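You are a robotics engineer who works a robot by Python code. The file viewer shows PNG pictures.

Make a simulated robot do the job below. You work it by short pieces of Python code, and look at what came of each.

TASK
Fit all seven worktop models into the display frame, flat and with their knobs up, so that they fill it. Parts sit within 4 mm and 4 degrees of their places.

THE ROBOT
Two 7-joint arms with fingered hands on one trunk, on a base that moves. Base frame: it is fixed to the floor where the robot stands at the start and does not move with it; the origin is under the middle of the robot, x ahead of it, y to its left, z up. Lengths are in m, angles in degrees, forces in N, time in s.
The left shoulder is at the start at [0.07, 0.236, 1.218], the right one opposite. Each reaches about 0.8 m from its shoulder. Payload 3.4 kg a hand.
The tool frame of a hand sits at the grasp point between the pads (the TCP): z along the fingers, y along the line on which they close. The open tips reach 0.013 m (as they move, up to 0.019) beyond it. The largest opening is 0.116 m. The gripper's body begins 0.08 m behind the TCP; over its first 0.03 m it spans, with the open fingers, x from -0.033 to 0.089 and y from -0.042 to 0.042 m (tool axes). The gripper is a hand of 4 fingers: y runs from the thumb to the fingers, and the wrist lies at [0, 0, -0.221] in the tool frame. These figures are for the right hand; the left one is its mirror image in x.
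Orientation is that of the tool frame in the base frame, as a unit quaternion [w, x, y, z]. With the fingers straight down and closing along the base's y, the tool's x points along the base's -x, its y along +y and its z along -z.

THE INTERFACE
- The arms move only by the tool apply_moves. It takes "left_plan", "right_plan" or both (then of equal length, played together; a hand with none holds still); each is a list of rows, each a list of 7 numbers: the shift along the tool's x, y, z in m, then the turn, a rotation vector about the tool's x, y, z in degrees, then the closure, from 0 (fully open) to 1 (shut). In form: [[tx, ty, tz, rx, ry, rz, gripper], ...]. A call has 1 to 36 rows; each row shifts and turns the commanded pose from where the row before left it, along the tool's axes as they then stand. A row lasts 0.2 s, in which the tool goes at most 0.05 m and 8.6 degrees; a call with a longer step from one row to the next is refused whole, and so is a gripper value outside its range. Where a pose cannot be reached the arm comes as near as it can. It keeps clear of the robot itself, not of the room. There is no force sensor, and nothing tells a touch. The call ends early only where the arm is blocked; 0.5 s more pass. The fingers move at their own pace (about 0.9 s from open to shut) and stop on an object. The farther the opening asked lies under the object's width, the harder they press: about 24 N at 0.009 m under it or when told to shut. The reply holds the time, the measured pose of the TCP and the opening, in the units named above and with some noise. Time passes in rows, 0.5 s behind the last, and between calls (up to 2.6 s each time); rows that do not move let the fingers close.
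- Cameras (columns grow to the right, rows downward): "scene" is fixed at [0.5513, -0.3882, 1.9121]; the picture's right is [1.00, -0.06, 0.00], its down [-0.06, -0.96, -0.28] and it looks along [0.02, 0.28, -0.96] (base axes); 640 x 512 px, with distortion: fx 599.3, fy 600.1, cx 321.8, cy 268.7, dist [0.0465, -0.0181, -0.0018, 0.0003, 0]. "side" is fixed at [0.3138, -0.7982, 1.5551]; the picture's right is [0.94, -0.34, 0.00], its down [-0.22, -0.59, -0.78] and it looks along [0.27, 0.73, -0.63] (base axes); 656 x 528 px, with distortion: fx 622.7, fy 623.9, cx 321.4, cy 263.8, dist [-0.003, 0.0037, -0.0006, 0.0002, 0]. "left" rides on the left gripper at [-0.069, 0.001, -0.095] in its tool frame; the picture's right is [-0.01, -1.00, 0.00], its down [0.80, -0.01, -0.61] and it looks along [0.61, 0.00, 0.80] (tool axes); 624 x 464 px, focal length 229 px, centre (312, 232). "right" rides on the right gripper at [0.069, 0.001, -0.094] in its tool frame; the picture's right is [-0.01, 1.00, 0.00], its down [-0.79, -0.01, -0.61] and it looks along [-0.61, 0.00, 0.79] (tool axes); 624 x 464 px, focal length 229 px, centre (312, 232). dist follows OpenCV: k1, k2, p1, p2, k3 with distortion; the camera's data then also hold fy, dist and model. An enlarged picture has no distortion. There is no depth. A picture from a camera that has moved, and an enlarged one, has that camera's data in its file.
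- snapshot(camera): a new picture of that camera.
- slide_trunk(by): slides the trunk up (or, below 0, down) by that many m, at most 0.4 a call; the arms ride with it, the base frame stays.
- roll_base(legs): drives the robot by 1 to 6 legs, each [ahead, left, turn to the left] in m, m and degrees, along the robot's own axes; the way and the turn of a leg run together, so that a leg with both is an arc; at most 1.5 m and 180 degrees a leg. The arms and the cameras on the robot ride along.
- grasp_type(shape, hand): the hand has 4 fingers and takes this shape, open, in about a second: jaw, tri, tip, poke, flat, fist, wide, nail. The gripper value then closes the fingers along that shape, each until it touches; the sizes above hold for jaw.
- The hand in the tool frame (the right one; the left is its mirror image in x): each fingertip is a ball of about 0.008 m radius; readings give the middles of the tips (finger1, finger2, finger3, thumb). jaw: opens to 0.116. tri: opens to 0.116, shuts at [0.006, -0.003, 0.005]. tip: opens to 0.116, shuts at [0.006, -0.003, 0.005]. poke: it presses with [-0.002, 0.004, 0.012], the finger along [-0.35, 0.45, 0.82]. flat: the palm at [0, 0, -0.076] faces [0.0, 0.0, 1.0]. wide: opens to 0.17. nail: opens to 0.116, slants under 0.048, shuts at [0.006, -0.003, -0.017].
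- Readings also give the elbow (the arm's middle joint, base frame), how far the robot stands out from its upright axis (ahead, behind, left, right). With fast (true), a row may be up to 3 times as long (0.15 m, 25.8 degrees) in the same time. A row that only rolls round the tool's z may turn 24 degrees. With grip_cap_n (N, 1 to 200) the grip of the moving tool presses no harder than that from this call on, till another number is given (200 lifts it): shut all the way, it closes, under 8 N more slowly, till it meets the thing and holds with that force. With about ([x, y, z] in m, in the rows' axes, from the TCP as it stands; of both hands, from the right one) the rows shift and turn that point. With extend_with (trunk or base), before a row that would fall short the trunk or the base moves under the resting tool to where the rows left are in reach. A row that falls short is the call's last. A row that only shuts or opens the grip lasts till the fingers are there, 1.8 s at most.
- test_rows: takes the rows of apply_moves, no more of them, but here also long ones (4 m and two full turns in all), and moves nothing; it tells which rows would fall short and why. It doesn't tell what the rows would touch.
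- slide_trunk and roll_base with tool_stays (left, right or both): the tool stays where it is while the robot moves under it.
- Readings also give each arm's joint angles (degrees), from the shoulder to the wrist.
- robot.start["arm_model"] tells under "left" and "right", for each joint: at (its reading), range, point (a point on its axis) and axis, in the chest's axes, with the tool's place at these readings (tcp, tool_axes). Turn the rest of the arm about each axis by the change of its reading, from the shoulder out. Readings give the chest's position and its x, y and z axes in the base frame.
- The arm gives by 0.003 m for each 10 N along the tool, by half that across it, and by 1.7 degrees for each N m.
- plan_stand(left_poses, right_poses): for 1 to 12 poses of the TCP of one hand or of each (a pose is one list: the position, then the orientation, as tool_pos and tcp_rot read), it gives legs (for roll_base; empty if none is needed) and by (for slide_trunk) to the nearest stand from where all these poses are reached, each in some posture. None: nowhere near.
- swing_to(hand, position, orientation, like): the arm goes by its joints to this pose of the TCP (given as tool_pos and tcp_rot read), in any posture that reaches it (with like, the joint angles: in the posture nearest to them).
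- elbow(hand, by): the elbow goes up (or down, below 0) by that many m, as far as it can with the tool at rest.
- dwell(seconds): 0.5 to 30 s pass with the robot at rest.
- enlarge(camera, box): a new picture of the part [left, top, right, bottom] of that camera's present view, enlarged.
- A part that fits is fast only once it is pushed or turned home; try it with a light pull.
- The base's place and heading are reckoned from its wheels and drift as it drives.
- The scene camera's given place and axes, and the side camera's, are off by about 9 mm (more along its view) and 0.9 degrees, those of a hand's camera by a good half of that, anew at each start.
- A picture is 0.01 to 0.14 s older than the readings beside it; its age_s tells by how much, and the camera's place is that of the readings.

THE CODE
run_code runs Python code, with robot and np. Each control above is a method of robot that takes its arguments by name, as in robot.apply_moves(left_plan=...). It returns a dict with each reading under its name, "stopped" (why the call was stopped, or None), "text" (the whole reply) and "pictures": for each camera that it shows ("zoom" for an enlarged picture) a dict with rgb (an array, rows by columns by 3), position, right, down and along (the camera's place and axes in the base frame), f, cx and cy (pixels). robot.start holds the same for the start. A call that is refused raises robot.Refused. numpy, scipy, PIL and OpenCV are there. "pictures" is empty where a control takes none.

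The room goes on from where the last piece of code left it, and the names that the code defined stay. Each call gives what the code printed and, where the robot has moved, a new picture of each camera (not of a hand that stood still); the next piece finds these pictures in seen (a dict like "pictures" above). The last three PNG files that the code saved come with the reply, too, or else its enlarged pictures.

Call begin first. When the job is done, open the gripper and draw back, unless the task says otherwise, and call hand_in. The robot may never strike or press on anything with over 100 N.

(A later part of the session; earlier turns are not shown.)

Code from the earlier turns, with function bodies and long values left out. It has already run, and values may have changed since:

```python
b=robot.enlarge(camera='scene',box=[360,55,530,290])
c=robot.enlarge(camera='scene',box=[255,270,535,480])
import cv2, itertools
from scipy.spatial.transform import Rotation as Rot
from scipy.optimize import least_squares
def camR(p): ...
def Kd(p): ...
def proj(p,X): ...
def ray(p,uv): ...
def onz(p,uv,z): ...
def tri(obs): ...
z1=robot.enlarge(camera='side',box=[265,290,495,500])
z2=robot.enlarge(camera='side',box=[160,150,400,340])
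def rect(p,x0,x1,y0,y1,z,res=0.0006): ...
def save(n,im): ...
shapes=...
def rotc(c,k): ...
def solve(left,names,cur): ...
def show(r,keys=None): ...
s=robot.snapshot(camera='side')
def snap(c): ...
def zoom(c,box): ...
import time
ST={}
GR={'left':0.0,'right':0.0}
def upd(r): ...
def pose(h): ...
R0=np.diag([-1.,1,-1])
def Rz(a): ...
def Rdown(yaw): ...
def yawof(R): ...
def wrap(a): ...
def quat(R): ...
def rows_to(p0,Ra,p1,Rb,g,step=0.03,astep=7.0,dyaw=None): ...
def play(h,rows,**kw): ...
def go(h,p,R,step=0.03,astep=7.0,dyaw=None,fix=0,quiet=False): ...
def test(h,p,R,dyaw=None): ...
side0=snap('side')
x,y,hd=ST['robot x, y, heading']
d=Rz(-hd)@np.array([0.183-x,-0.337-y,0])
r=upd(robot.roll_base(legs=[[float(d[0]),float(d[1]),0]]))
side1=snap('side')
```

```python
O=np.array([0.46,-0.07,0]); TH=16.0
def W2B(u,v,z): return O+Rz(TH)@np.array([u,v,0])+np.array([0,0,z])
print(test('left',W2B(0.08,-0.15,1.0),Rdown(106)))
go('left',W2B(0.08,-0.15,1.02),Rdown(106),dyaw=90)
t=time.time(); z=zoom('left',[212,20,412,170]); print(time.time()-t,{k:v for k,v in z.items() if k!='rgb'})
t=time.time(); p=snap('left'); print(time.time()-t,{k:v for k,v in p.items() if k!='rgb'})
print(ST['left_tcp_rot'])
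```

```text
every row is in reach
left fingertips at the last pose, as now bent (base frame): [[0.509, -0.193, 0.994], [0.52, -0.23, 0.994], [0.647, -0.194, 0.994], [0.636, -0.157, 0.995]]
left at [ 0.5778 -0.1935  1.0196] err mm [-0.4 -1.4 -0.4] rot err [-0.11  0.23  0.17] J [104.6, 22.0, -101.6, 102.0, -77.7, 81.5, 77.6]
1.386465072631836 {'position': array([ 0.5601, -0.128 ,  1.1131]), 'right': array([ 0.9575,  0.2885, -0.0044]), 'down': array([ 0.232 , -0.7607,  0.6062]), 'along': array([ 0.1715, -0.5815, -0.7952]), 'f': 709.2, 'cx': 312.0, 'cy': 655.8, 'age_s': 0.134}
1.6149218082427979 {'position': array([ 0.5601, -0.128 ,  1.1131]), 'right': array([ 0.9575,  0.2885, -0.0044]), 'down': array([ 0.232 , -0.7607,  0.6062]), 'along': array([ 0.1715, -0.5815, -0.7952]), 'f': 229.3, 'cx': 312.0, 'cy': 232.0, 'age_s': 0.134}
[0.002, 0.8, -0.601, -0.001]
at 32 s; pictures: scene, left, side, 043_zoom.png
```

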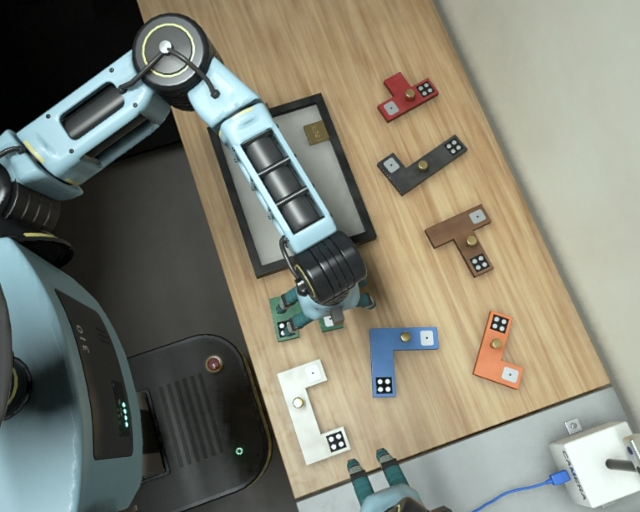

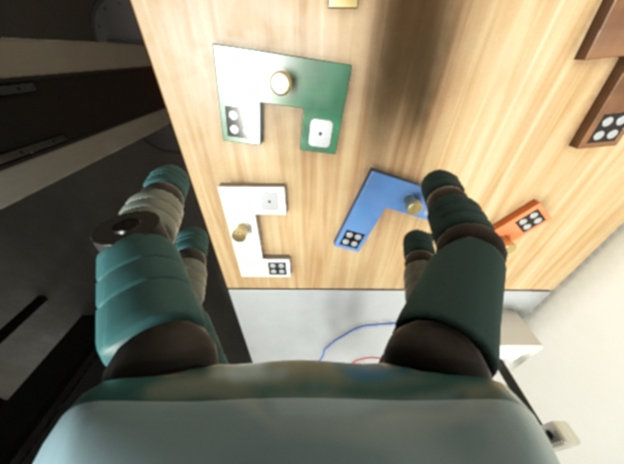

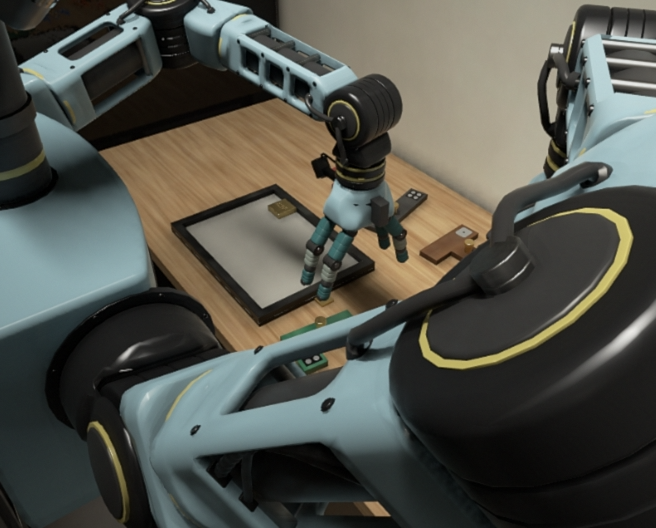

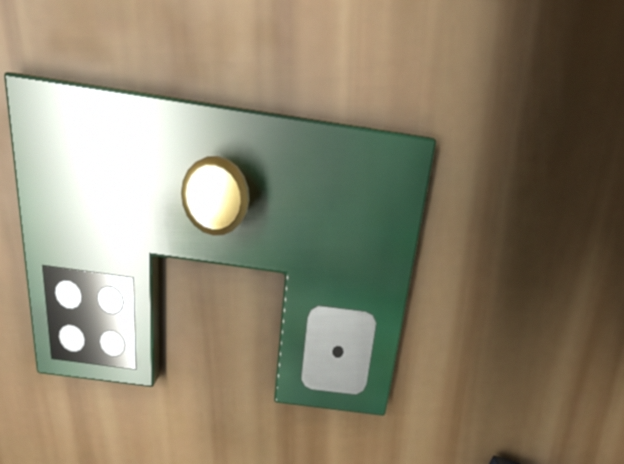

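```python
print(onz(z,[(6,73),(435,140),(385,414),(277,402),(287,272),(151,253),(152,385),(38,372)],0.865))
print(onz(z,[(68,294),(110,299),(112,343),(71,338),(338,351.5),(43,265),(134,277),(136,369),(51,360)],0.865))
c0=onz(z,[(215,250)],0.865)[0]
save('rect.png',rect(z,c0[0]-0.08,c0[0]+0.08,c0[1]-0.06,c0[1]+0.06,0.865,0.0002))
B=b['pictures']['zoom']; C=c['pictures']['zoom'] if isinstance(c,dict) else None
marks_px=dict(red=(B,(203,114),(277,74)),black=(B,(203,238),(340,200)),brown=(B,(391,351),(397,454)),
 green=(C,(173,127),(72,150)),blue=(C,(394,171),(296,280)),orange=(C,(583,255),(560,138)),white=(C,(133,252),(186,409)))
cells=dict(red=((0,0),(2,0),(1,0)),black=((0,1),(3,0),(1,0)),brown=((2,2),(1,0),(1,1)),green=((2,0),(0,0),(1,1)),blue=((2,2),(0,0),(1,2)),orange=((1,0),(0,2),(0,1)),white=((1,3),(1,0),(0,2))) # sink,hob,knob
PP={}
for n,(p,s,h) in marks_px.items():
    X=onz(p,[s,h],0.865); d=X[1]-X[0]; m=np.subtract(cells[n][1],cells[n][0])
    th=np.degrees(np.arctan2(d[1],d[0])-np.arctan2(m[1],m[0])); 
    k=X.mean(0)+Rz(th)@np.r_[(np.array(cells[n][2])-np.mean(cells[n][:2],0))*0.04,0]
    PP[n]=np.array([k[0],k[1],wrap(th)]); print(n,PP[n],np.linalg.norm(d)/np.linalg.norm(m))
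```

```text
[[ 0.4771 -0.1435  0.865 ]
 [ 0.594  -0.1236  0.865 ]
 [ 0.6074 -0.2004  0.865 ]
 [ 0.5702 -0.2073  0.865 ]
 [ 0.5628 -0.1678  0.865 ]
 [ 0.5214 -0.1748  0.865 ]
 [ 0.5279 -0.2141  0.865 ]
 [ 0.4904 -0.221   0.865 ]]
[[ 0.498  -0.1938  0.865 ]
 [ 0.5109 -0.1914  0.865 ]
 [ 0.5132 -0.2045  0.865 ]
 [ 0.5001 -0.2069  0.865 ]
 [ 0.5853 -0.1855  0.865 ]
 [ 0.4898 -0.1878  0.865 ]
 [ 0.5173 -0.1829  0.865 ]
 [ 0.5219 -0.2105  0.865 ]
 [ 0.4943 -0.2158  0.865 ]]
red [ 0.7609  0.2573 27.5431] 0.039939244607950605
black [ 0.7697  0.1041 31.8244] 0.040250012894182445
brown [ 0.8421 -0.0508 22.1318] 0.040931070049643706
green [ 0.5331 -0.1415  9.6452] 0.039972533691274334
blue [ 0.7063 -0.2174 -1.6469] 0.040024616250797396
orange [  0.861   -0.2375 -23.6485] 0.04029271239307007
white [ 0.5153 -0.3177 15.6257] 0.040135331195273447
at 32 s; pictures: rect.png
```

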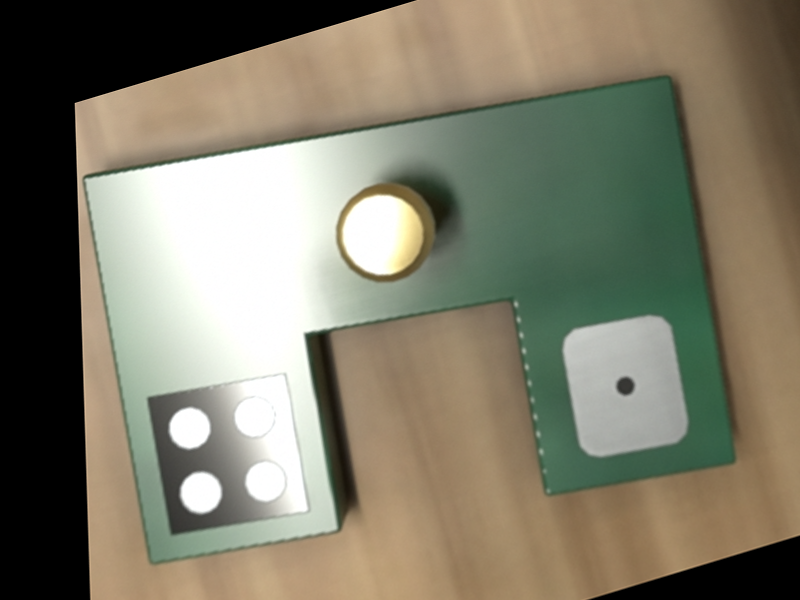

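```python
PIT=0.04
def mark_xyz(n,k,pp,zt):
    d=Rz(pp[2])@np.r_[(np.array(cells[n][k])-np.array(cells[n][2]))*PIT,0]
    return np.array([pp[0]+d[0],pp[1]+d[1],zt])
def patch(p,c,Rp,half,res):
    n=int(round(half/res)); s=np.arange(-n,n+1)*res
    A_,B_=np.meshgrid(s,s)
    X=c+A_.reshape(-1,1)*Rp[:,0]+B_.reshape(-1,1)*Rp[:,1]
    uv=proj(p,X).astype(np.float32)
    return cv2.remap(np.ascontiguousarray(p['rgb']),uv[:,0].reshape(A_.shape),uv[:,1].reshape(A_.shape),cv2.INTER_CUBIC)
RES=0.0002
def templ(k):
    n=62 if k==1 else 40; s=np.arange(-n,n+1)*RES; A_,B_=np.meshgrid(s,s)
    if k==1: T=np.clip((0.0042-np.hypot(abs(A_)-0.0066,abs(B_)-0.0066))/RES+0.5,0,1)
    else: T=1-np.clip((0.0018-np.hypot(A_,B_))/RES+0.5,0,1)
    return cv2.GaussianBlur(T.astype(np.float32),(0,0),1.5)
TT=[templ(0),templ(1)]
def detect(p,c,Rp,k,search=0.02):
    T=TT[k]; n=T.shape[0]//2
    im=patch(p,c,Rp,search+n*RES,RES); g=cv2.GaussianBlur(im.astype(np.float32).mean(2),(0,0),0.8)
    m=cv2.matchTemplate(g,T,cv2.TM_CCOEFF_NORMED); m[~np.isfinite(m)]=0
    j,i=np.unravel_index(np.argmax(m),m.shape); sc=m[j,i]
    if not(0<i<m.shape[1]-1 and 0<j<m.shape[0]-1): return None,0,im
    di=0.5*(m[j,i-1]-m[j,i+1])/(m[j,i-1]-2*sc+m[j,i+1]-1e-9); dj=0.5*(m[j-1,i]-m[j+1,i])/(m[j-1,i]-2*sc+m[j+1,i]-1e-9)
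    h=(m.shape[0]-1)/2
    X=c+(i+di-h)*RES*Rp[:,0]+(j+dj-h)*RES*Rp[:,1]
    return X,float(sc),im
SZ=dict(left=(624,464),right=(624,464),scene=(640,512),side=(656,528))
def zoom_at(cam,p,X,half):
    W_,H_=SZ[cam]
    pts=proj(p,[X+np.array([sx*half,sy*half,0]) for sx in(-1,1) for sy in(-1,1)])
    c=proj(p,X)[0]
    if (camR(p)@(X-p['position']))[2]<0.02 or not(8<c[0]<W_-8 and 8<c[1]<H_-8): return None
    lo=pts.min(0); hi=pts.max(0); cc=(lo+hi)/2
    s=min(1,max((hi[0]-lo[0])/W_,(hi[1]-lo[1])/H_,1/6))
    w,h=W_*s,H_*s
    x0=np.clip(cc[0]-w/2,0,W_-w); y0=np.clip(cc[1]-h/2,0,H_-h)
    return zoom(cam,[x0,y0,x0+w,y0+h])
def nrm(p,X):
    Y=camR(p)@(X-p['position']); return Y[:2]/Y[2]
VIEWS=[]
def lite(p): return {k:v for k,v in p.items() if k!='rgb'}
def collect(cam,names,zt=0.865,maxd=0.42,search=0.02,stand='A'):
    p=snap(cam); obs={}
    for n in names:
        for k in(0,1):
            X=mark_xyz(n,k,PP[n],zt)
            if cam in('left','right'):
                if np.linalg.norm(X-p['position'])>maxd: continue
                uv=proj(p,X)[0]
                if uv[1]>300: continue
            z=zoom_at(cam,p,X,search+0.012)
            if z is None: continue
            Y,sc,im=detect(z,X,Rz(PP[n][2]),k,search)
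            if sc>0.8: obs[(n,k)]=nrm(z,Y); print(f'{n}{k} {sc:.2f} {np.round((Y-X)[:2]*1e3,1)}',end='; ')
    print()
    v=dict(cam=cam,p=lite(p),obs=obs,stand=stand,tool=pose(cam) if cam in('left','right') else None,img=p); VIEWS.append(v); return v
ALL=list(shapes)
collect('left',ALL)
for (u,v,zz,yaw) in [(0.10,-0.20,0.96,106),(0.10,-0.22,1.0,196),(0.16,-0.15,0.97,196),(0.04,-0.2,0.96,150),(0.05,-0.15,0.97,60),(0.08,-0.15,0.98,16),(0.08,-0.15,0.98,-70)]:
    dy=yaw-(YL if 'YL' in globals() else 106); YL=yaw
    tx=test('left',W2B(u,v,zz),Rdown(yaw),dy)
    if not tx.startswith('every'): print(tx); break
    go('left',W2B(u,v,zz),Rdown(yaw),dyaw=dy); collect('left',ALL)
```

```text
brown1 1.00 [10.6 22.8]; green0 0.95 [  5.9 -11.3]; blue1 0.98 [ 6.6 -9.6]; orange1 0.97 [ 4.7 -8.3]; white0 0.99 [  6.5 -11.1]; white1 0.97 [ 7.4 -9.6]; 
left at [ 0.613  -0.2362  0.9595] err mm [ 1.7 -1.5 -0.5] rot err [0.48 0.07 0.01] J [97.5, 10.0, -105.0, 88.5, -82.4, 76.9, 76.6]
green0 0.99 [  4.3 -10.8]; green1 1.00 [  2.7 -10.7]; blue1 0.98 [  5.1 -10.7]; orange0 0.98 [ 5.1 -9.5]; orange1 0.98 [  5.2 -10.1]; white0 0.98 [  4.1 -11.2]; white1 0.98 [  4.9 -10.6]; 
left at [ 0.615  -0.2517  0.9994] err mm [-1.8  2.2 -0.6] rot err [-0.13  0.1  -0.13] J [103.8, 7.2, -104.8, 86.7, -75.2, 77.9, 165.8]
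green0 0.99 [  7.4 -15.9]; green1 0.98 [  6.4 -15.7]; blue0 0.97 [  8.  -15.7]; blue1 0.98 [  8.8 -16.2]; white0 0.99 [  7.5 -16.3]; white1 0.99 [  8.7 -18. ]; 
left at [ 0.6556 -0.1703  0.9704] err mm [ 0.5 -0.2  0.4] rot err [-0.37  0.18 -0.26] J [99.8, 14.5, -107.9, 80.4, -77.5, 76.4, 152.5]
green0 0.99 [  8.  -15.2]; blue0 0.99 [ 11.5 -15.5]; blue1 0.98 [ 10.4 -17.5]; orange1 0.97 [ 11.3 -15. ]; 
left at [ 0.5531 -0.2523  0.9574] err mm [-0.5 -1.1 -2.6] rot err [ 0.24 -0.42 -0.02] J [100.7, 12.0, -107.2, 103.3, -83.5, 73.3, 132.7]
green1 0.99 [  6.  -14.7]; blue1 0.97 [  6.3 -15.3]; white0 0.91 [  6.6 -15.4]; 
left at [ 0.5497 -0.1998  0.9713] err mm [0.3 0.6 1.3] rot err [-0.17  0.3   0.26] J [100.3, 23.2, -105.2, 109.0, -84.4, 76.4, 38.0]
green1 0.99 [ 5.2 -9.3]; blue0 0.99 [  8.7 -10.5]; blue1 0.91 [  6.7 -10. ]; white0 0.98 [ 5.9 -9.5]; 
left at [ 0.5788 -0.1932  0.9802] err mm [ 0.6 -1.1  0.2] rot err [-0.05 -0.47  0.1 ] J [98.7, 22.5, -102.5, 102.8, -84.4, 79.0, -11.2]
green1 0.99 [10.  -6.5]; blue1 0.99 [11.2 -7.8]; white0 0.95 [10.5 -6.7]; white1 0.98 [10.9 -6.5]; 
left at [ 0.5775 -0.1907  0.9807] err mm [-0.7  1.4  0.7] rot err [ 0.07  0.09 -0.21] J [97.2, 22.6, -100.5, 102.4, -85.1, 81.2, -97.6]
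green0 0.90 [ 13.8 -14.2]; green1 0.98 [ 13.4 -13.9]; white0 0.99 [ 13.3 -14.1];
at 48 s; pictures: scene, left, side, 114_zoom.png, 115_zoom.png, 116_zoom.png
```

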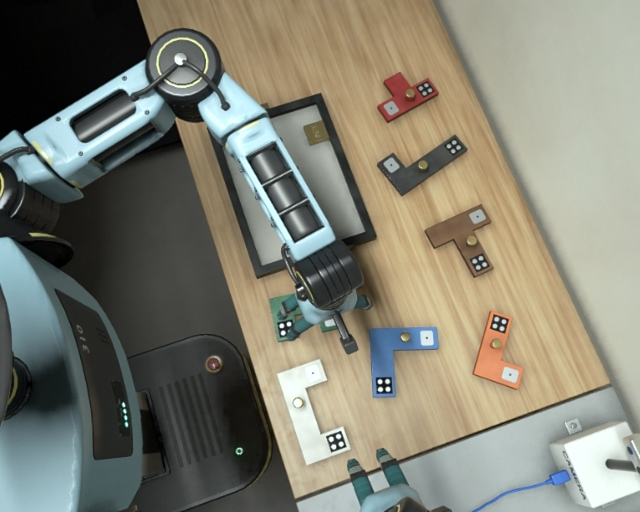

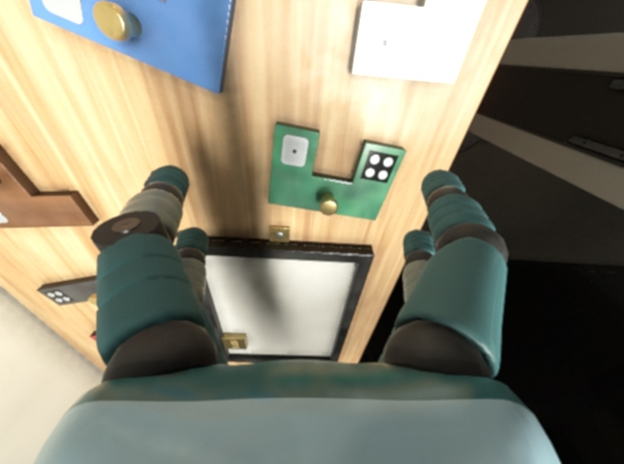

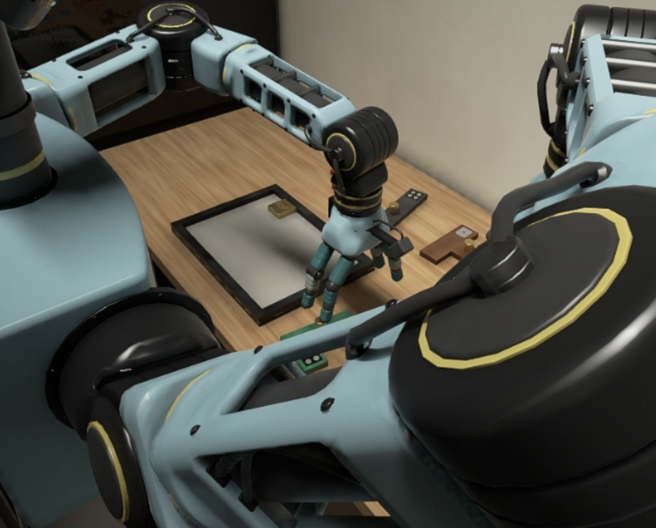

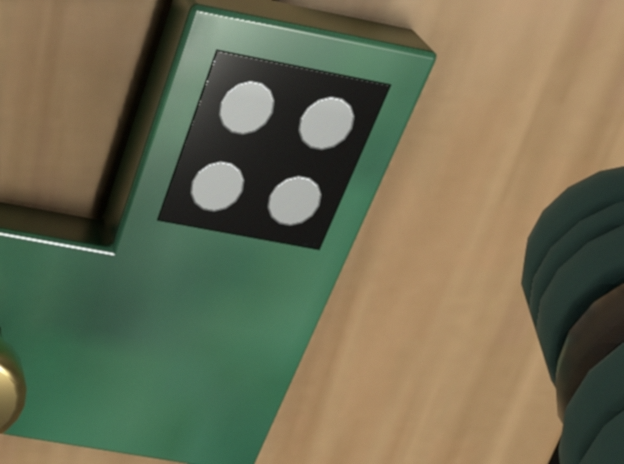

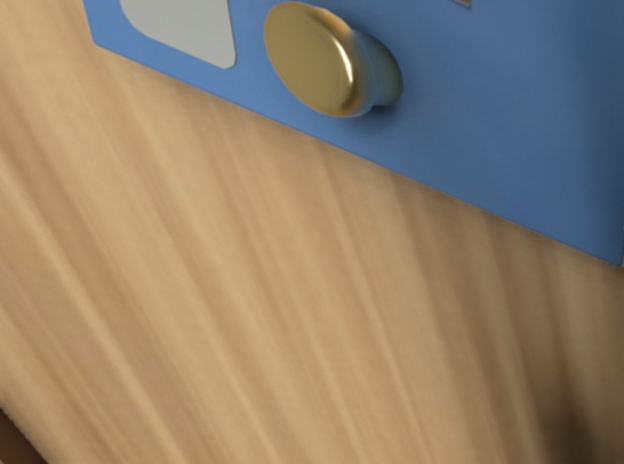

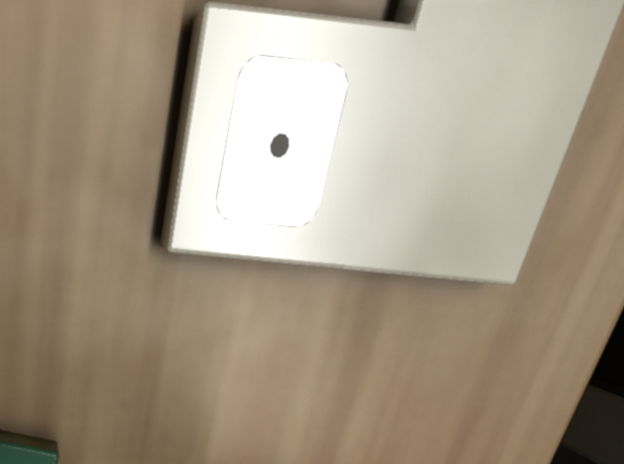

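```python
VIEWS[0]['obs'].pop(('brown',1))
_detect=detect
def detect(p,c,Rp,k,search=0.02):
    T=TT[k]; n=T.shape[0]//2
    im=patch(p,c,Rp,search+n*RES,RES); g=im.astype(np.float32).mean(2)
    valid=(im.max(2)>0).astype(np.float32)
    g=cv2.GaussianBlur(g,(0,0),0.8)+np.random.RandomState(0).randn(*g.shape).astype(np.float32)*0.7
    m=cv2.matchTemplate(g,T,cv2.TM_CCOEFF_NORMED); m[~np.isfinite(m)]=0
    vv=cv2.matchTemplate(valid,np.ones_like(T),cv2.TM_CCORR)/T.size; m[vv<0.97]=0
    m=cv2.GaussianBlur(m,(0,0),0.5)
    j,i=np.unravel_index(np.argmax(m),m.shape); sc=m[j,i]
    if not(0<i<m.shape[1]-1 and 0<j<m.shape[0]-1): return None,0,im
    di=0.5*(m[j,i-1]-m[j,i+1])/(m[j,i-1]-2*sc+m[j,i+1]-1e-9); dj=0.5*(m[j-1,i]-m[j+1,i])/(m[j-1,i]-2*sc+m[j+1,i]-1e-9)
    h=(m.shape[0]-1)/2
    return c+(i+di-h)*RES*Rp[:,0]+(j+dj-h)*RES*Rp[:,1],float(sc),im
go('left',W2B(0.08,0.16,1.0),Rdown(-70),dyaw=0); collect('left',ALL)
v=collect('scene',ALL,search=0.008)
```

```text
left at [0.4918 0.1058 1.0002] err mm [-1.  -0.1  0.2] rot err [ 0.04  0.25 -0.05] J [102.9, 76.3, -103.7, 114.1, -87.8, 87.8, -138.8]
red0 0.98 [ 15.  -14.5]; 
red0 0.97 [-0.5 -0.4]; red1 0.98 [-0.3 -0. ]; black0 0.97 [-0.2 -0.5]; black1 0.99 [-0.3  1.2]; brown0 0.98 [0.4 0.9]; brown1 0.98 [-0.6  0.5]; green0 0.98 [-0.4 -0.3]; green1 0.98 [-0.6  0.1]; blue0 0.97 [-0.1 -0.2]; blue1 0.98 [-0.2 -0.1]; orange0 0.97 [ 0.3 -0.3]; orange1 0.98 [-0.7 -0.4]; white0 0.98 [-0.2  0.1]; white1 0.98 [0.1 0.2];
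at 52 s; pictures: scene, left, side, 134_zoom.png, 135_zoom.png, 136_zoom.png
```

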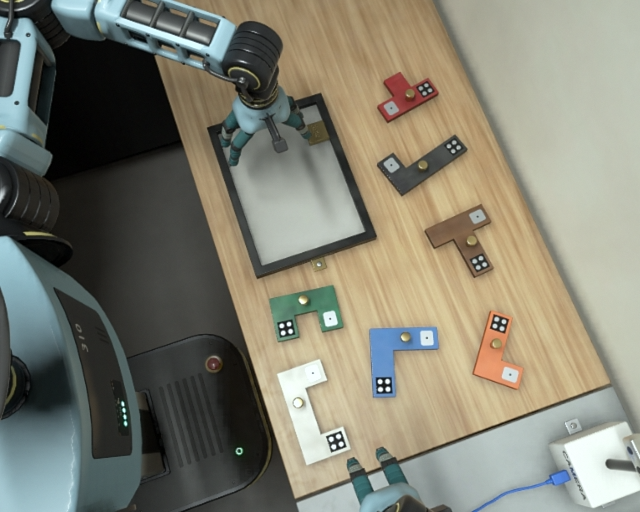

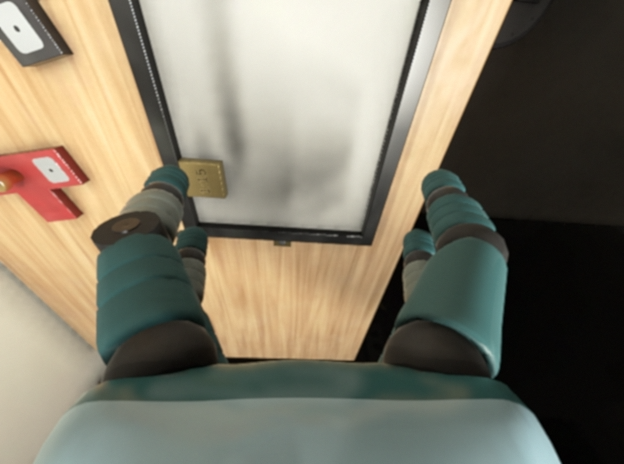

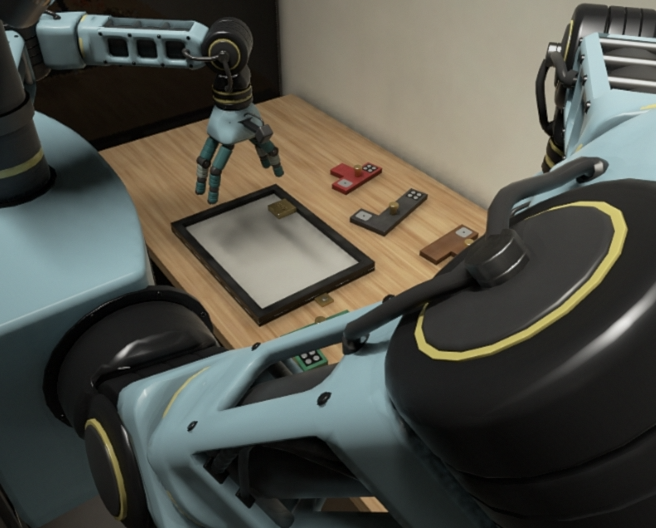

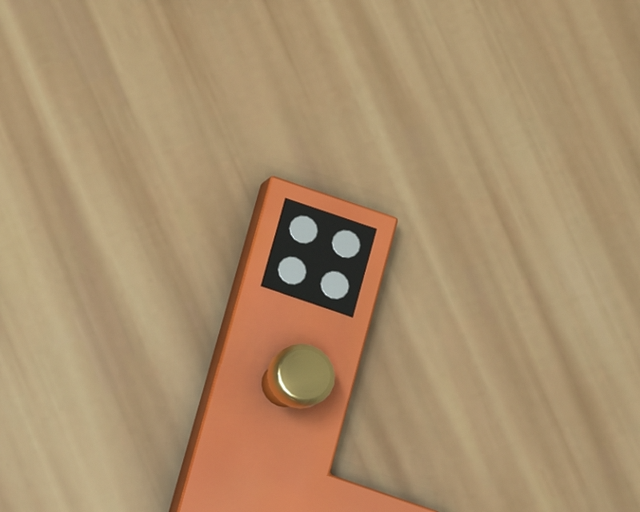

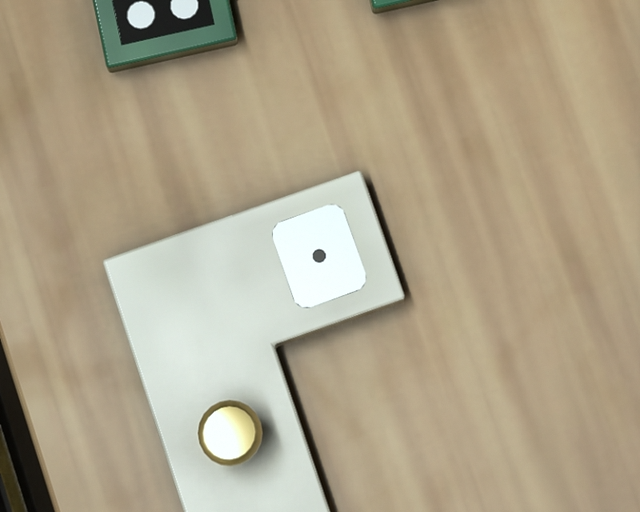

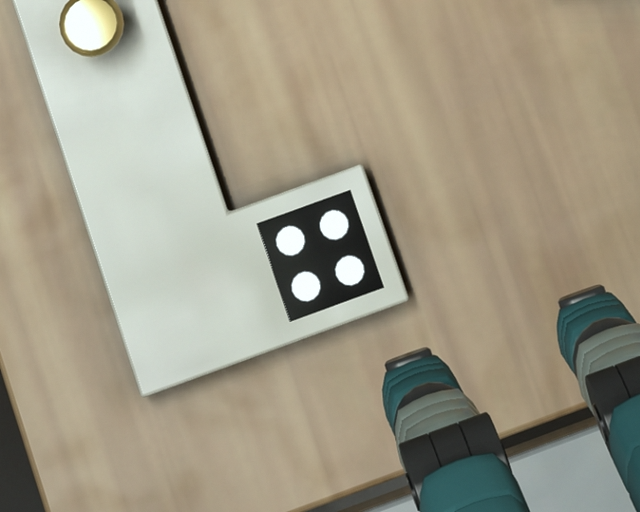

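```python
def corr(p,x):
    R=camR(p); q=dict(p)
    q['position']=np.array(p['position'])+R.T@x[:3]
    R2=Rot.from_rotvec(x[3:6]).as_matrix().T@R
    q['right'],q['down'],q['along']=R2
    return q
def bundle(VIEWS,names,freepitch=False):
    cams=sorted({v['cam'] for v in VIEWS}); hv=[i for i,v in enumerate(VIEWS) if v['tool'] is not None]
    x0=np.r_[np.zeros(6*len(cams)),np.concatenate([PP[n] for n in names]),0.865,np.zeros(2),np.zeros(6*len(hv))]
    def unpack(x):
        i=6*len(cams); cc={c:x[6*j:6*j+6] for j,c in enumerate(cams)}
        pp={n:x[i+3*j:i+3*j+3] for j,n in enumerate(names)}; i+=3*len(names)
        return cc,pp,x[i],x[i+1:i+3],{k:x[i+3+6*j:i+9+6*j] for j,k in enumerate(hv)}
    def res(x,det=False):
        cc,pp,zt,sl,nz=unpack(x); out=[];dd=[]
        for i,v in enumerate(VIEWS):
            p=v['p']
            if i in nz:
                p=dict(p); Rn=Rot.from_rotvec(nz[i][3:]).as_matrix(); t=v['tool'][0]
                p['position']=t+Rn@(p['position']-t)+nz[i][:3]
                for k in('right','down','along'): p[k]=Rn@p[k]
            p=corr(p,cc[v['cam']])
            for (n,k),o in v['obs'].items():
                if n not in names: continue
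                X=mark_xyz(n,k,pp[n],zt); X[2]+=sl@(X[:2]-[0.6,-0.15])
                e=(nrm(p,X)-o)*(camR(p)@(X-p['position']))[2]; out+=list(e/0.00015); dd.append((i,n,k,np.round(e*1e3,2)))
        for c in cams: out+=list(cc[c][:3]/(0.004 if c in('left','right') else 0.008))+list(cc[c][3:]/0.012)
        for i in nz: out+=list(nz[i][:3]/0.0004)+list(nz[i][3:]/0.002)
        out+=list(sl/0.002)
        return dd if det else np.array(out)
    s=least_squares(res,x0,x_scale='jac',loss='soft_l1',f_scale=2)
    cov=np.linalg.inv(s.jac.T@s.jac)
    return unpack(s.x),unpack(np.sqrt(np.diag(cov))),res(s.x,True)
(cc,pp,zt,sl,nz),sd,dd=bundle(VIEWS,ALL)
for c_ in cc: print(c_,cc[c_][:3]*1e3,np.degrees(cc[c_][3:]),'sd',sd[0][c_][:3]*1e3,np.degrees(sd[0][c_][3:]))
for n in pp: print(n,pp[n],sd[1][n])
print('zt',zt,sd[2],sl)
for i in nz: print(i,np.round(nz[i][:3]*1e3,2),np.round(np.degrees(nz[i][3:]),2))
print('rms mm',np.sqrt(np.mean([d[3]**2 for d in dd])),[d for d in dd if np.abs(d[3]).max()>0.3])
```

```text
left [ 2.1969 -0.9745  1.2336] [-0.7391  0.5282 -0.12  ] sd [0.3805 2.2031 2.8775] [0.0724 0.1461 0.1523]
scene [ 1.4359 -2.3669 -1.9672] [-0.7121  0.4212 -0.5475] sd [3.0096 2.9115 3.5265] [0.1464 0.1619 0.1845]
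red [ 0.7658  0.2431 28.1685] [0.0014 0.0009 0.2555]
black [ 0.7765  0.092  33.0986] [0.001  0.0007 0.2187]
brown [ 0.8503 -0.0602 22.1694] [0.0005 0.0009 0.2305]
green [ 0.5421 -0.154   9.7629] [0.0002 0.0003 0.2005]
blue [ 0.7161 -0.2284 -1.3652] [0.0002 0.0005 0.1954]
orange [  0.8712  -0.2477 -22.2773] [0.0004 0.001  0.2211]
white [ 0.5258 -0.3299 16.1771] [0.0005 0.0003 0.1917]
zt 0.8665869180586199 0.0036185635240977188 [0.0013 0.0001]
0 [-1.53  0.25  0.36] [ 0.01 -0.01 -0.34]
1 [ 0.66 -0.42 -0.05] [-0.03  0.02 -0.03]
2 [ 0.51 -0.16  0.07] [-0.07 -0.08 -0.17]
3 [-0.27 -1.   -1.09] [-0.02  0.12 -0.05]
4 [-0.17  0.58  0.08] [ 0.05 -0.02  0.09]
5 [ 0.71  0.5  -0.31] [ 0.07 -0.05  0.18]
6 [-0.19 -0.89  0.09] [-0.02  0.03  0.09]
7 [-0.05  0.83  0.61] [0.11 0.02 0.08]
8 [-0.11  0.04 -0.08] [-0.01  0.05  0.03]
rms mm 0.04032952501871668 []
at 52 s; pictures: none, as the robot has not moved
```

```python
for n in pp: PP[n]=pp[n].copy()
def tilt(R,rx,ry): return R@Rot.from_rotvec(np.radians([rx,ry,0])).as_matrix()
go('left',W2B(0.08,-0.12,1.0),Rdown(60),dyaw=130)
for (u,v,zz,yaw,rx,ry) in [(0.08,-0.16,0.98,106,0,-28),(0.08,-0.18,0.98,106,0,25),(0.10,-0.17,0.98,106,25,0),(0.12,-0.17,0.98,106,-20,0),(0.10,-0.18,0.98,180,0,25),(0.10,-0.18,0.98,180,22,0),(0.10,-0.18,0.98,180,-22,0)]:
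    Rt=tilt(Rdown(yaw),rx,ry)
    tx=test('left',W2B(u,v,zz),Rt)
    if not tx.startswith('every'): print(tx); continue
    go('left',W2B(u,v,zz),Rt); collect('left',ALL,search=0.012)
(cc,pp,zt,sl,nz),sd,dd=bundle(VIEWS,ALL)
def report():
    for c_ in cc: print(c_,cc[c_][:3]*1e3,np.degrees(cc[c_][3:]),'sd',sd[0][c_][:3]*1e3,np.degrees(sd[0][c_][3:]))
    for n in pp: print(n,pp[n],sd[1][n])
    print('zt',zt,sd[2],sl)
    for i in nz: print(i,np.round(nz[i][:3]*1e3,2),np.round(np.degrees(nz[i][3:]),2))
    print('rms mm',np.sqrt(np.mean([d[3]**2 for d in dd])),[d for d in dd if np.abs(d[3]).max()>0.3])
report()
go('left',W2B(0.10,-0.1,1.0),Rdown(150))
save('last.png',snap('left')['rgb'])
```

```text
left at [ 0.5708 -0.1633  0.9998] err mm [ 0.8  0.  -0.2] rot err [ 0.17 -0.3   0.1 ] J [101.3, 28.2, -101.9, 106.5, -82.8, 80.9, 30.6]
left at [ 0.5815 -0.2025  0.9807] err mm [ 0.5 -0.7  0.7] rot err [-0.05  0.46 -0.05] J [101.1, -3.5, -110.2, 80.2, -79.9, 99.4, 79.4]
green0 0.93 [-4.4  4.3]; orange1 0.97 [-6.   3.5]; white0 0.90 [-5.   3.5]; 
left at [ 0.5881 -0.2186  0.9793] err mm [ 1.6  2.4 -0.7] rot err [ 0.28 -0.71 -0.18] J [91.9, 35.6, -99.1, 110.1, -84.4, 57.8, 71.5]
green0 0.93 [-2.3 -1.7]; blue0 0.98 [-2.  -2.7]; blue1 0.97 [-3.5 -1.8]; orange0 0.98 [-4.8 -2.5]; orange1 0.96 [-1.7 -3.4]; white0 0.94 [-3.4 -1.7]; white1 0.96 [-4.4 -0.1]; 
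left at [ 0.601  -0.2068  0.9802] err mm [-2.  -0.9  0.2] rot err [-0.61  0.42  0.37] J [104.1, 18.3, -109.2, 114.8, -109.1, 74.0, 101.2]
brown1 0.97 [-0.8  1.6]; green0 0.84 [-2.6  1.7]; blue0 0.99 [-2.9  1.6]; blue1 0.97 [-3.5  2. ]; 
left at [ 0.6222 -0.2016  0.9799] err mm [-0.  -1.3 -0.1] rot err [ 0.24  0.02 -0.11] J [91.7, 6.9, -98.9, 64.2, -68.2, 94.1, 56.2]
green0 0.92 [-6.9 -0.1]; green1 0.99 [-9.3  0.3]; blue1 0.98 [-6.7 -2.3]; white0 0.98 [-8.7 -1.6]; white1 0.97 [-9.  -2.6]; 
left at [ 0.6057 -0.2145  0.9805] err mm [-0.   1.   0.5] rot err [-0.22  0.04 -0.05] J [98.1, 23.5, -104.0, 116.4, -113.6, 72.2, 172.5]
brown1 0.96 [ 0.  -5.4]; green0 0.96 [ 2.  -3.3]; blue1 0.97 [ 2. -5.]; orange1 0.96 [-0.8 -5.1]; white1 0.97 [ 1.2 -6.5]; 
left at [ 0.6062 -0.2151  0.9809] err mm [0.5 0.4 0.9] rot err [ 0.37 -0.09 -0.13] J [97.9, -1.0, -104.1, 82.3, -89.7, 97.4, 155.4]
brown1 0.95 [-5.8 -4.3]; green0 0.94 [-1.3 -0.6]; blue0 0.98 [-2.1 -1.9]; white0 0.96 [-1.9 -1.8]; 
left at [ 0.6069 -0.2157  0.9799] err mm [ 1.2 -0.2 -0.1] rot err [-0.01 -0.02 -0.11] J [84.8, 29.5, -89.6, 97.3, -80.6, 71.2, 139.1]
green0 0.95 [-0.9 -6.8]; blue0 0.98 [ 0.2 -9.3]; blue1 0.97 [ -0.8 -10.1]; white0 0.97 [-2.6 -8.6]; white1 0.96 [ -3.1 -12.3]; 
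left [ 2.1928  2.8561 -3.9531] [-0.754   0.5422 -0.1469] sd [0.2784 0.3897 0.3943] [0.0528 0.0865 0.0829]
scene [ 1.9671 -3.8868 -8.1219] [-0.697   0.401  -0.5731] sd [2.7525 2.3285 0.8925] [0.1248 0.1466 0.1064]
red [ 0.7657  0.2432 28.2015] [0.0008 0.0006 0.1969]
black [ 0.7766  0.0921 33.1317] [0.0006 0.0005 0.1521]
brown [ 0.8504 -0.0601 22.2194] [0.0004 0.0005 0.169 ]
green [ 0.5423 -0.154   9.8034] [0.0002 0.0002 0.1188]
blue [ 0.7163 -0.2283 -1.328 ] [0.0002 0.0003 0.1143]
orange [  0.8714  -0.2476 -22.2312] [0.0003 0.0005 0.1407]
white [ 0.5261 -0.33   16.2125] [0.0003 0.0002 0.1087]
zt 0.8730426855259406 0.0004993448978707047 [0.001  0.0004]
0 [-1.34  0.17  0.28] [ 0.01 -0.01 -0.34]
1 [ 0.89 -0.45 -0.1 ] [-0.01  0.04 -0.02]
2 [ 0.81 -0.18  0.01] [-0.06 -0.07 -0.17]
3 [-0.06 -1.   -1.19] [-0.03  0.13 -0.04]
4 [0.12 0.56 0.02] [ 0.05 -0.02  0.09]
5 [ 0.85  0.43 -0.35] [ 0.07 -0.04  0.18]
6 [-0.08 -0.95  0.06] [-0.01  0.01  0.1 ]
7 [0.07 0.89 0.62] [ 0.11 -0.    0.08]
8 [-0.11  0.03 -0.08] [-0.01  0.05  0.03]
10 [-0.94 -0.35  0.72] [-0.08 -0.06 -0.03]
11 [-0.21 -0.12  0.27] [-0.04 -0.01 -0.05]
12 [ 1.29  0.31 -0.27] [-0.04  0.06  0.09]
13 [-0.06 -0.22 -0.24] [ 0.02 -0.05  0.02]
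14 [-0.41  0.13  0.1 ] [-0.01  0.1  -0.23]
15 [-0.68 -0.16 -0.39] [ 0.04 -0.01  0.07]
16 [0.08 0.77 0.24] [ 0.06 -0.06  0.02]
rms mm 0.04 []
left at [ 0.5834 -0.1386  0.9999] err mm [-0.3 -0.  -0.1] rot err [0.17 0.19 0.45] J [94.1, 31.7, -94.0, 103.8, -87.1, 87.5, 116.1]
at 74 s; pictures: scene, left, side, last.png
```

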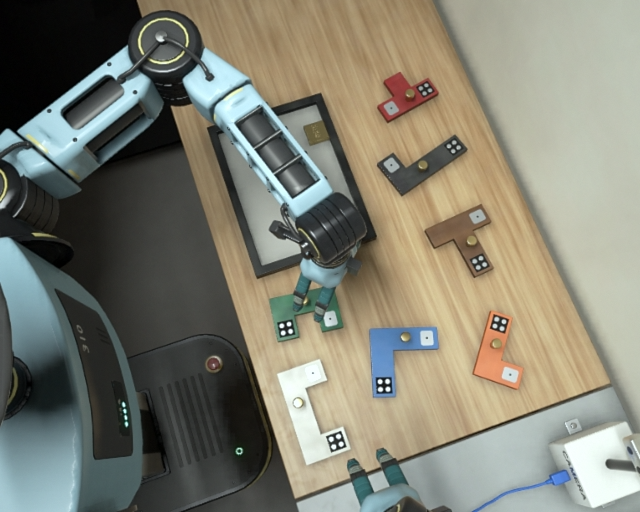

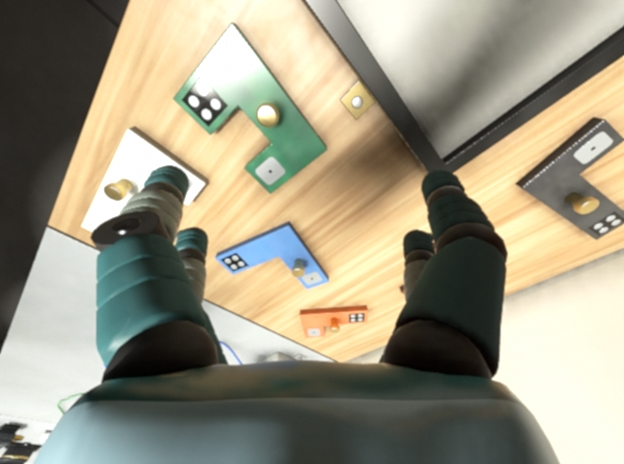

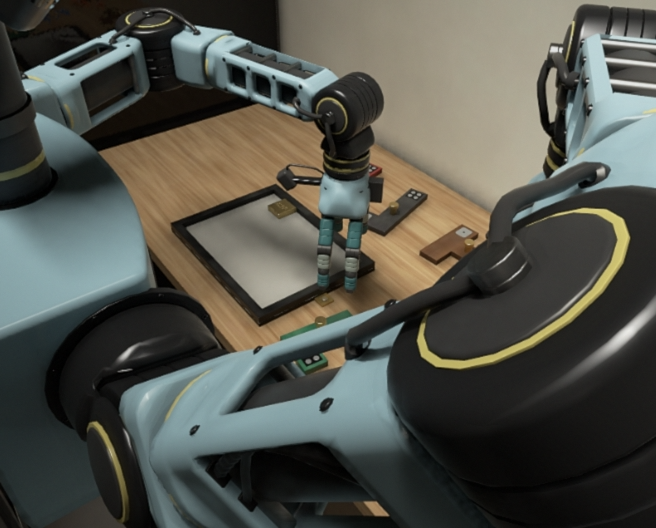

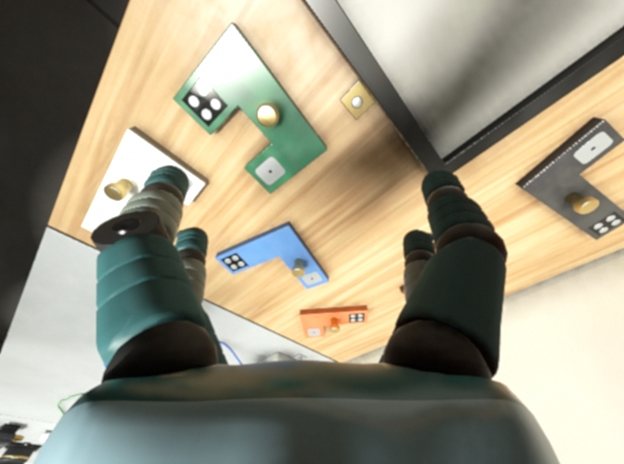

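```python
for n in pp: PP[n]=pp[n].copy()
ZT=zt
obs={}
for zz_ in (z1,z2):
    p=zz_['pictures']['zoom']
    for n in ALL:
        for k in(0,1):
            X=mark_xyz(n,k,PP[n],ZT); uv=proj(p,X)[0]
            if not(0<uv[0]<656 and 0<uv[1]<528): continue
            Y,sc,im=detect(p,X,Rz(PP[n][2]),k,0.04)
            if sc>0.8: obs[(n,k)]=nrm(p,Y); print(n,k,round(sc,2),np.round((Y-X)*1e3,1))
v=collect('side',['red','black','brown'],zt=ZT,search=0.04); 
v['obs']={**obs,**v['obs']}
(cc,pp,zt,sl,nz),sd,dd=bundle(VIEWS,ALL); report()
```

```text
green 0 0.98 [ 5.1 -5.3  0. ]
green 1 0.97 [ 3.8 -5.2  0. ]
blue 0 0.98 [ 7.7 -6.6  0. ]
blue 1 0.97 [ 5.7 -7.4  0. ]
white 0 0.98 [ 3.9 -6.4  0. ]
white 1 0.97 [ 3.7 -8.2  0. ]
red 0 0.97 [10.2 -0.2  0. ]
red 1 0.95 [11.7  0.1  0. ]
black 0 0.98 [ 9.3 -1.7  0. ]
green 0 0.93 [ 5.3 -4.9  0. ]
black1 0.98 [11.7 -1.9]; brown0 0.98 [11.3 -4.1]; 
left [ 2.2131  2.8736 -3.9686] [-0.7543  0.5331 -0.141 ] sd [0.2769 0.3885 0.3926] [0.0527 0.0853 0.0813]
scene [ 2.4086 -3.6855 -8.2412] [-0.6853  0.3785 -0.5588] sd [2.523  2.0587 0.8435] [0.1098 0.1345 0.1038]
side [ 0.4597  0.8134 16.1655] [ 0.0601 -0.4036 -0.1559] sd [1.4618 1.0302 0.7236] [0.0566 0.0918 0.0885]
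red [ 0.7658  0.2432 28.1882] [0.0008 0.0005 0.1602]
black [ 0.7766  0.0921 33.082 ] [0.0006 0.0004 0.1323]
brown [ 0.8504 -0.0602 22.1777] [0.0003 0.0005 0.1562]
green [ 0.5423 -0.154   9.8144] [0.0002 0.0002 0.1159]
blue [ 0.7163 -0.2284 -1.3345] [0.0002 0.0003 0.1103]
orange [  0.8714  -0.2476 -22.2384] [0.0003 0.0005 0.1389]
white [ 0.526  -0.33   16.2017] [0.0003 0.0002 0.1061]
zt 0.8730739008863108 0.0004976940485127483 [0.001  0.0004]
0 [-1.34  0.18  0.28] [ 0.01 -0.01 -0.34]
1 [ 0.88 -0.46 -0.11] [-0.01  0.03 -0.02]
2 [ 0.79 -0.18  0.01] [-0.06 -0.07 -0.17]
3 [-0.06 -1.   -1.19] [-0.03  0.14 -0.05]
4 [0.12 0.55 0.01] [ 0.05 -0.02  0.09]
5 [ 0.85  0.42 -0.35] [ 0.07 -0.05  0.18]
6 [-0.08 -0.96  0.05] [-0.01  0.01  0.1 ]
7 [0.07 0.88 0.63] [ 0.11 -0.    0.09]
8 [-0.11  0.04 -0.07] [-0.    0.05  0.03]
10 [-0.93 -0.33  0.74] [-0.08 -0.06 -0.03]
11 [-0.21 -0.12  0.28] [-0.05 -0.   -0.06]
12 [ 1.3   0.32 -0.26] [-0.04  0.06  0.08]
13 [-0.07 -0.23 -0.25] [ 0.02 -0.05  0.02]
14 [-0.4   0.13  0.1 ] [-0.01  0.1  -0.24]
15 [-0.68 -0.16 -0.37] [ 0.04 -0.01  0.07]
16 [0.08 0.76 0.25] [ 0.06 -0.05  0.02]
rms mm 0.04367342923394763 []
at 74 s; pictures: 209_zoom.png, 210_zoom.png, 211_zoom.png
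```

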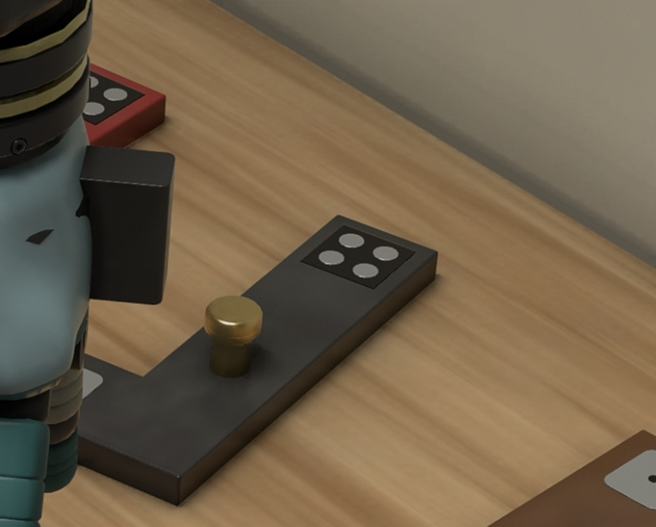

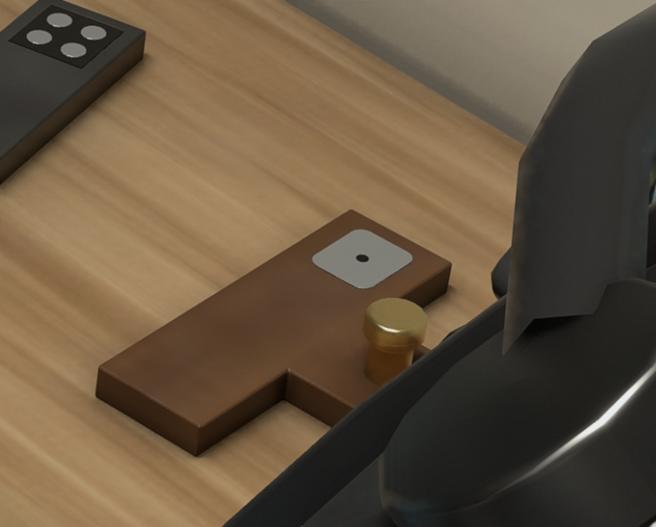

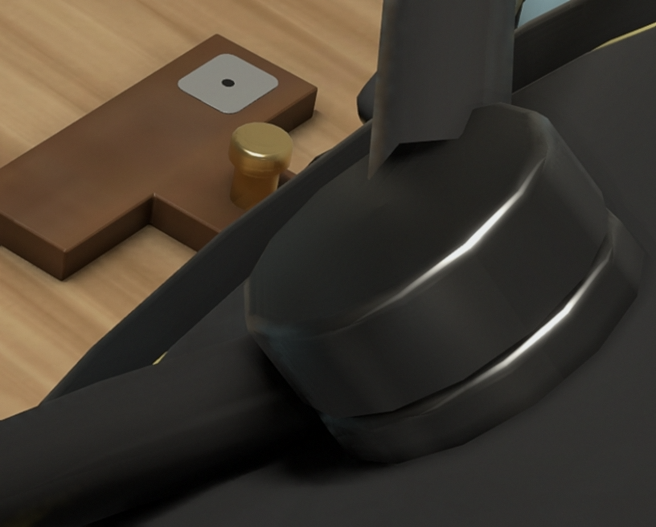

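```python
for n in pp: PP[n]=pp[n].copy()
CC=dict(cc); ZT=zt
def cp(cam,p): return corr(p,CC[cam])
def vert_patch(p,c,half=0.02,zlo=-0.02,zhi=0.04,res=0.0001):
    d=c-p['position']; d[2]=0; d/=np.linalg.norm(d); e=np.array([d[1],-d[0],0])
    A_,B_=np.meshgrid(np.arange(-half,half,res),np.arange(zhi,zlo,-res))
    X=c+A_.reshape(-1,1)*e+B_.reshape(-1,1)*np.array([0,0,1.])
    uv=proj(p,X).astype(np.float32)
    im=cv2.remap(np.ascontiguousarray(p['rgb']),uv[:,0].reshape(A_.shape),uv[:,1].reshape(A_.shape),cv2.INTER_CUBIC)
    for k in range(0,im.shape[0],50): im[k,:15]=(255,0,0)
    im[int(zhi/res),:60]=(0,255,255); im[:15,::50]=(255,0,0)
    return im
ps=snap('side'); ims=[]
K=np.r_[PP['black'][:2],ZT]
zs=cp('side',zoom_at('side',ps,K,0.03)); ims.append(vert_patch(zs,K))
d=K-zs['position']; print('elev',np.degrees(np.arcsin(-d[2]/np.linalg.norm(d))))
def corner(n,cx,cy): return np.r_[PP[n][:2],ZT]+Rz(PP[n][2])@np.array([cx,cy,0])
ims.append(vert_patch(zs,corner('black',-0.059,-0.019)))
pl_=snap('left'); K=np.r_[PP['blue'][:2],ZT]
zl=cp('left',zoom_at('left',pl_,K,0.03)); ims.append(vert_patch(zl,K))
d=K-zl['position']; print('elev',np.degrees(np.arcsin(-d[2]/np.linalg.norm(d))))
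save('knob.png',np.hstack(ims))
go('left',W2B(0.08,0.30,1.05),Rdown(106))
ps=snap('side'); pc=snap('scene')
FS=cp('side',zoom('side',[165,165,385,342])); FC=cp('scene',zoom('scene',[175,85,420,281]))
save('fs.png',cv2.resize(FS['rgb'],None,fx=2,fy=2,interpolation=cv2.INTER_CUBIC))
save('fc.png',cv2.resize(FC['rgb'],None,fx=2,fy=2,interpolation=cv2.INTER_CUBIC))
```

```text
elev 34.099374195102605
elev 44.4673863650648
left at [0.4542 0.2415 1.0467] err mm [-0.   1.1 -3.3] rot err [-0.55 -0.16 -0.31] J [94.3, 85.4, -86.3, 96.3, -88.2, 97.7, 10.5]
at 78 s; pictures: scene, left, side, knob.png, fs.png, fc.png
```

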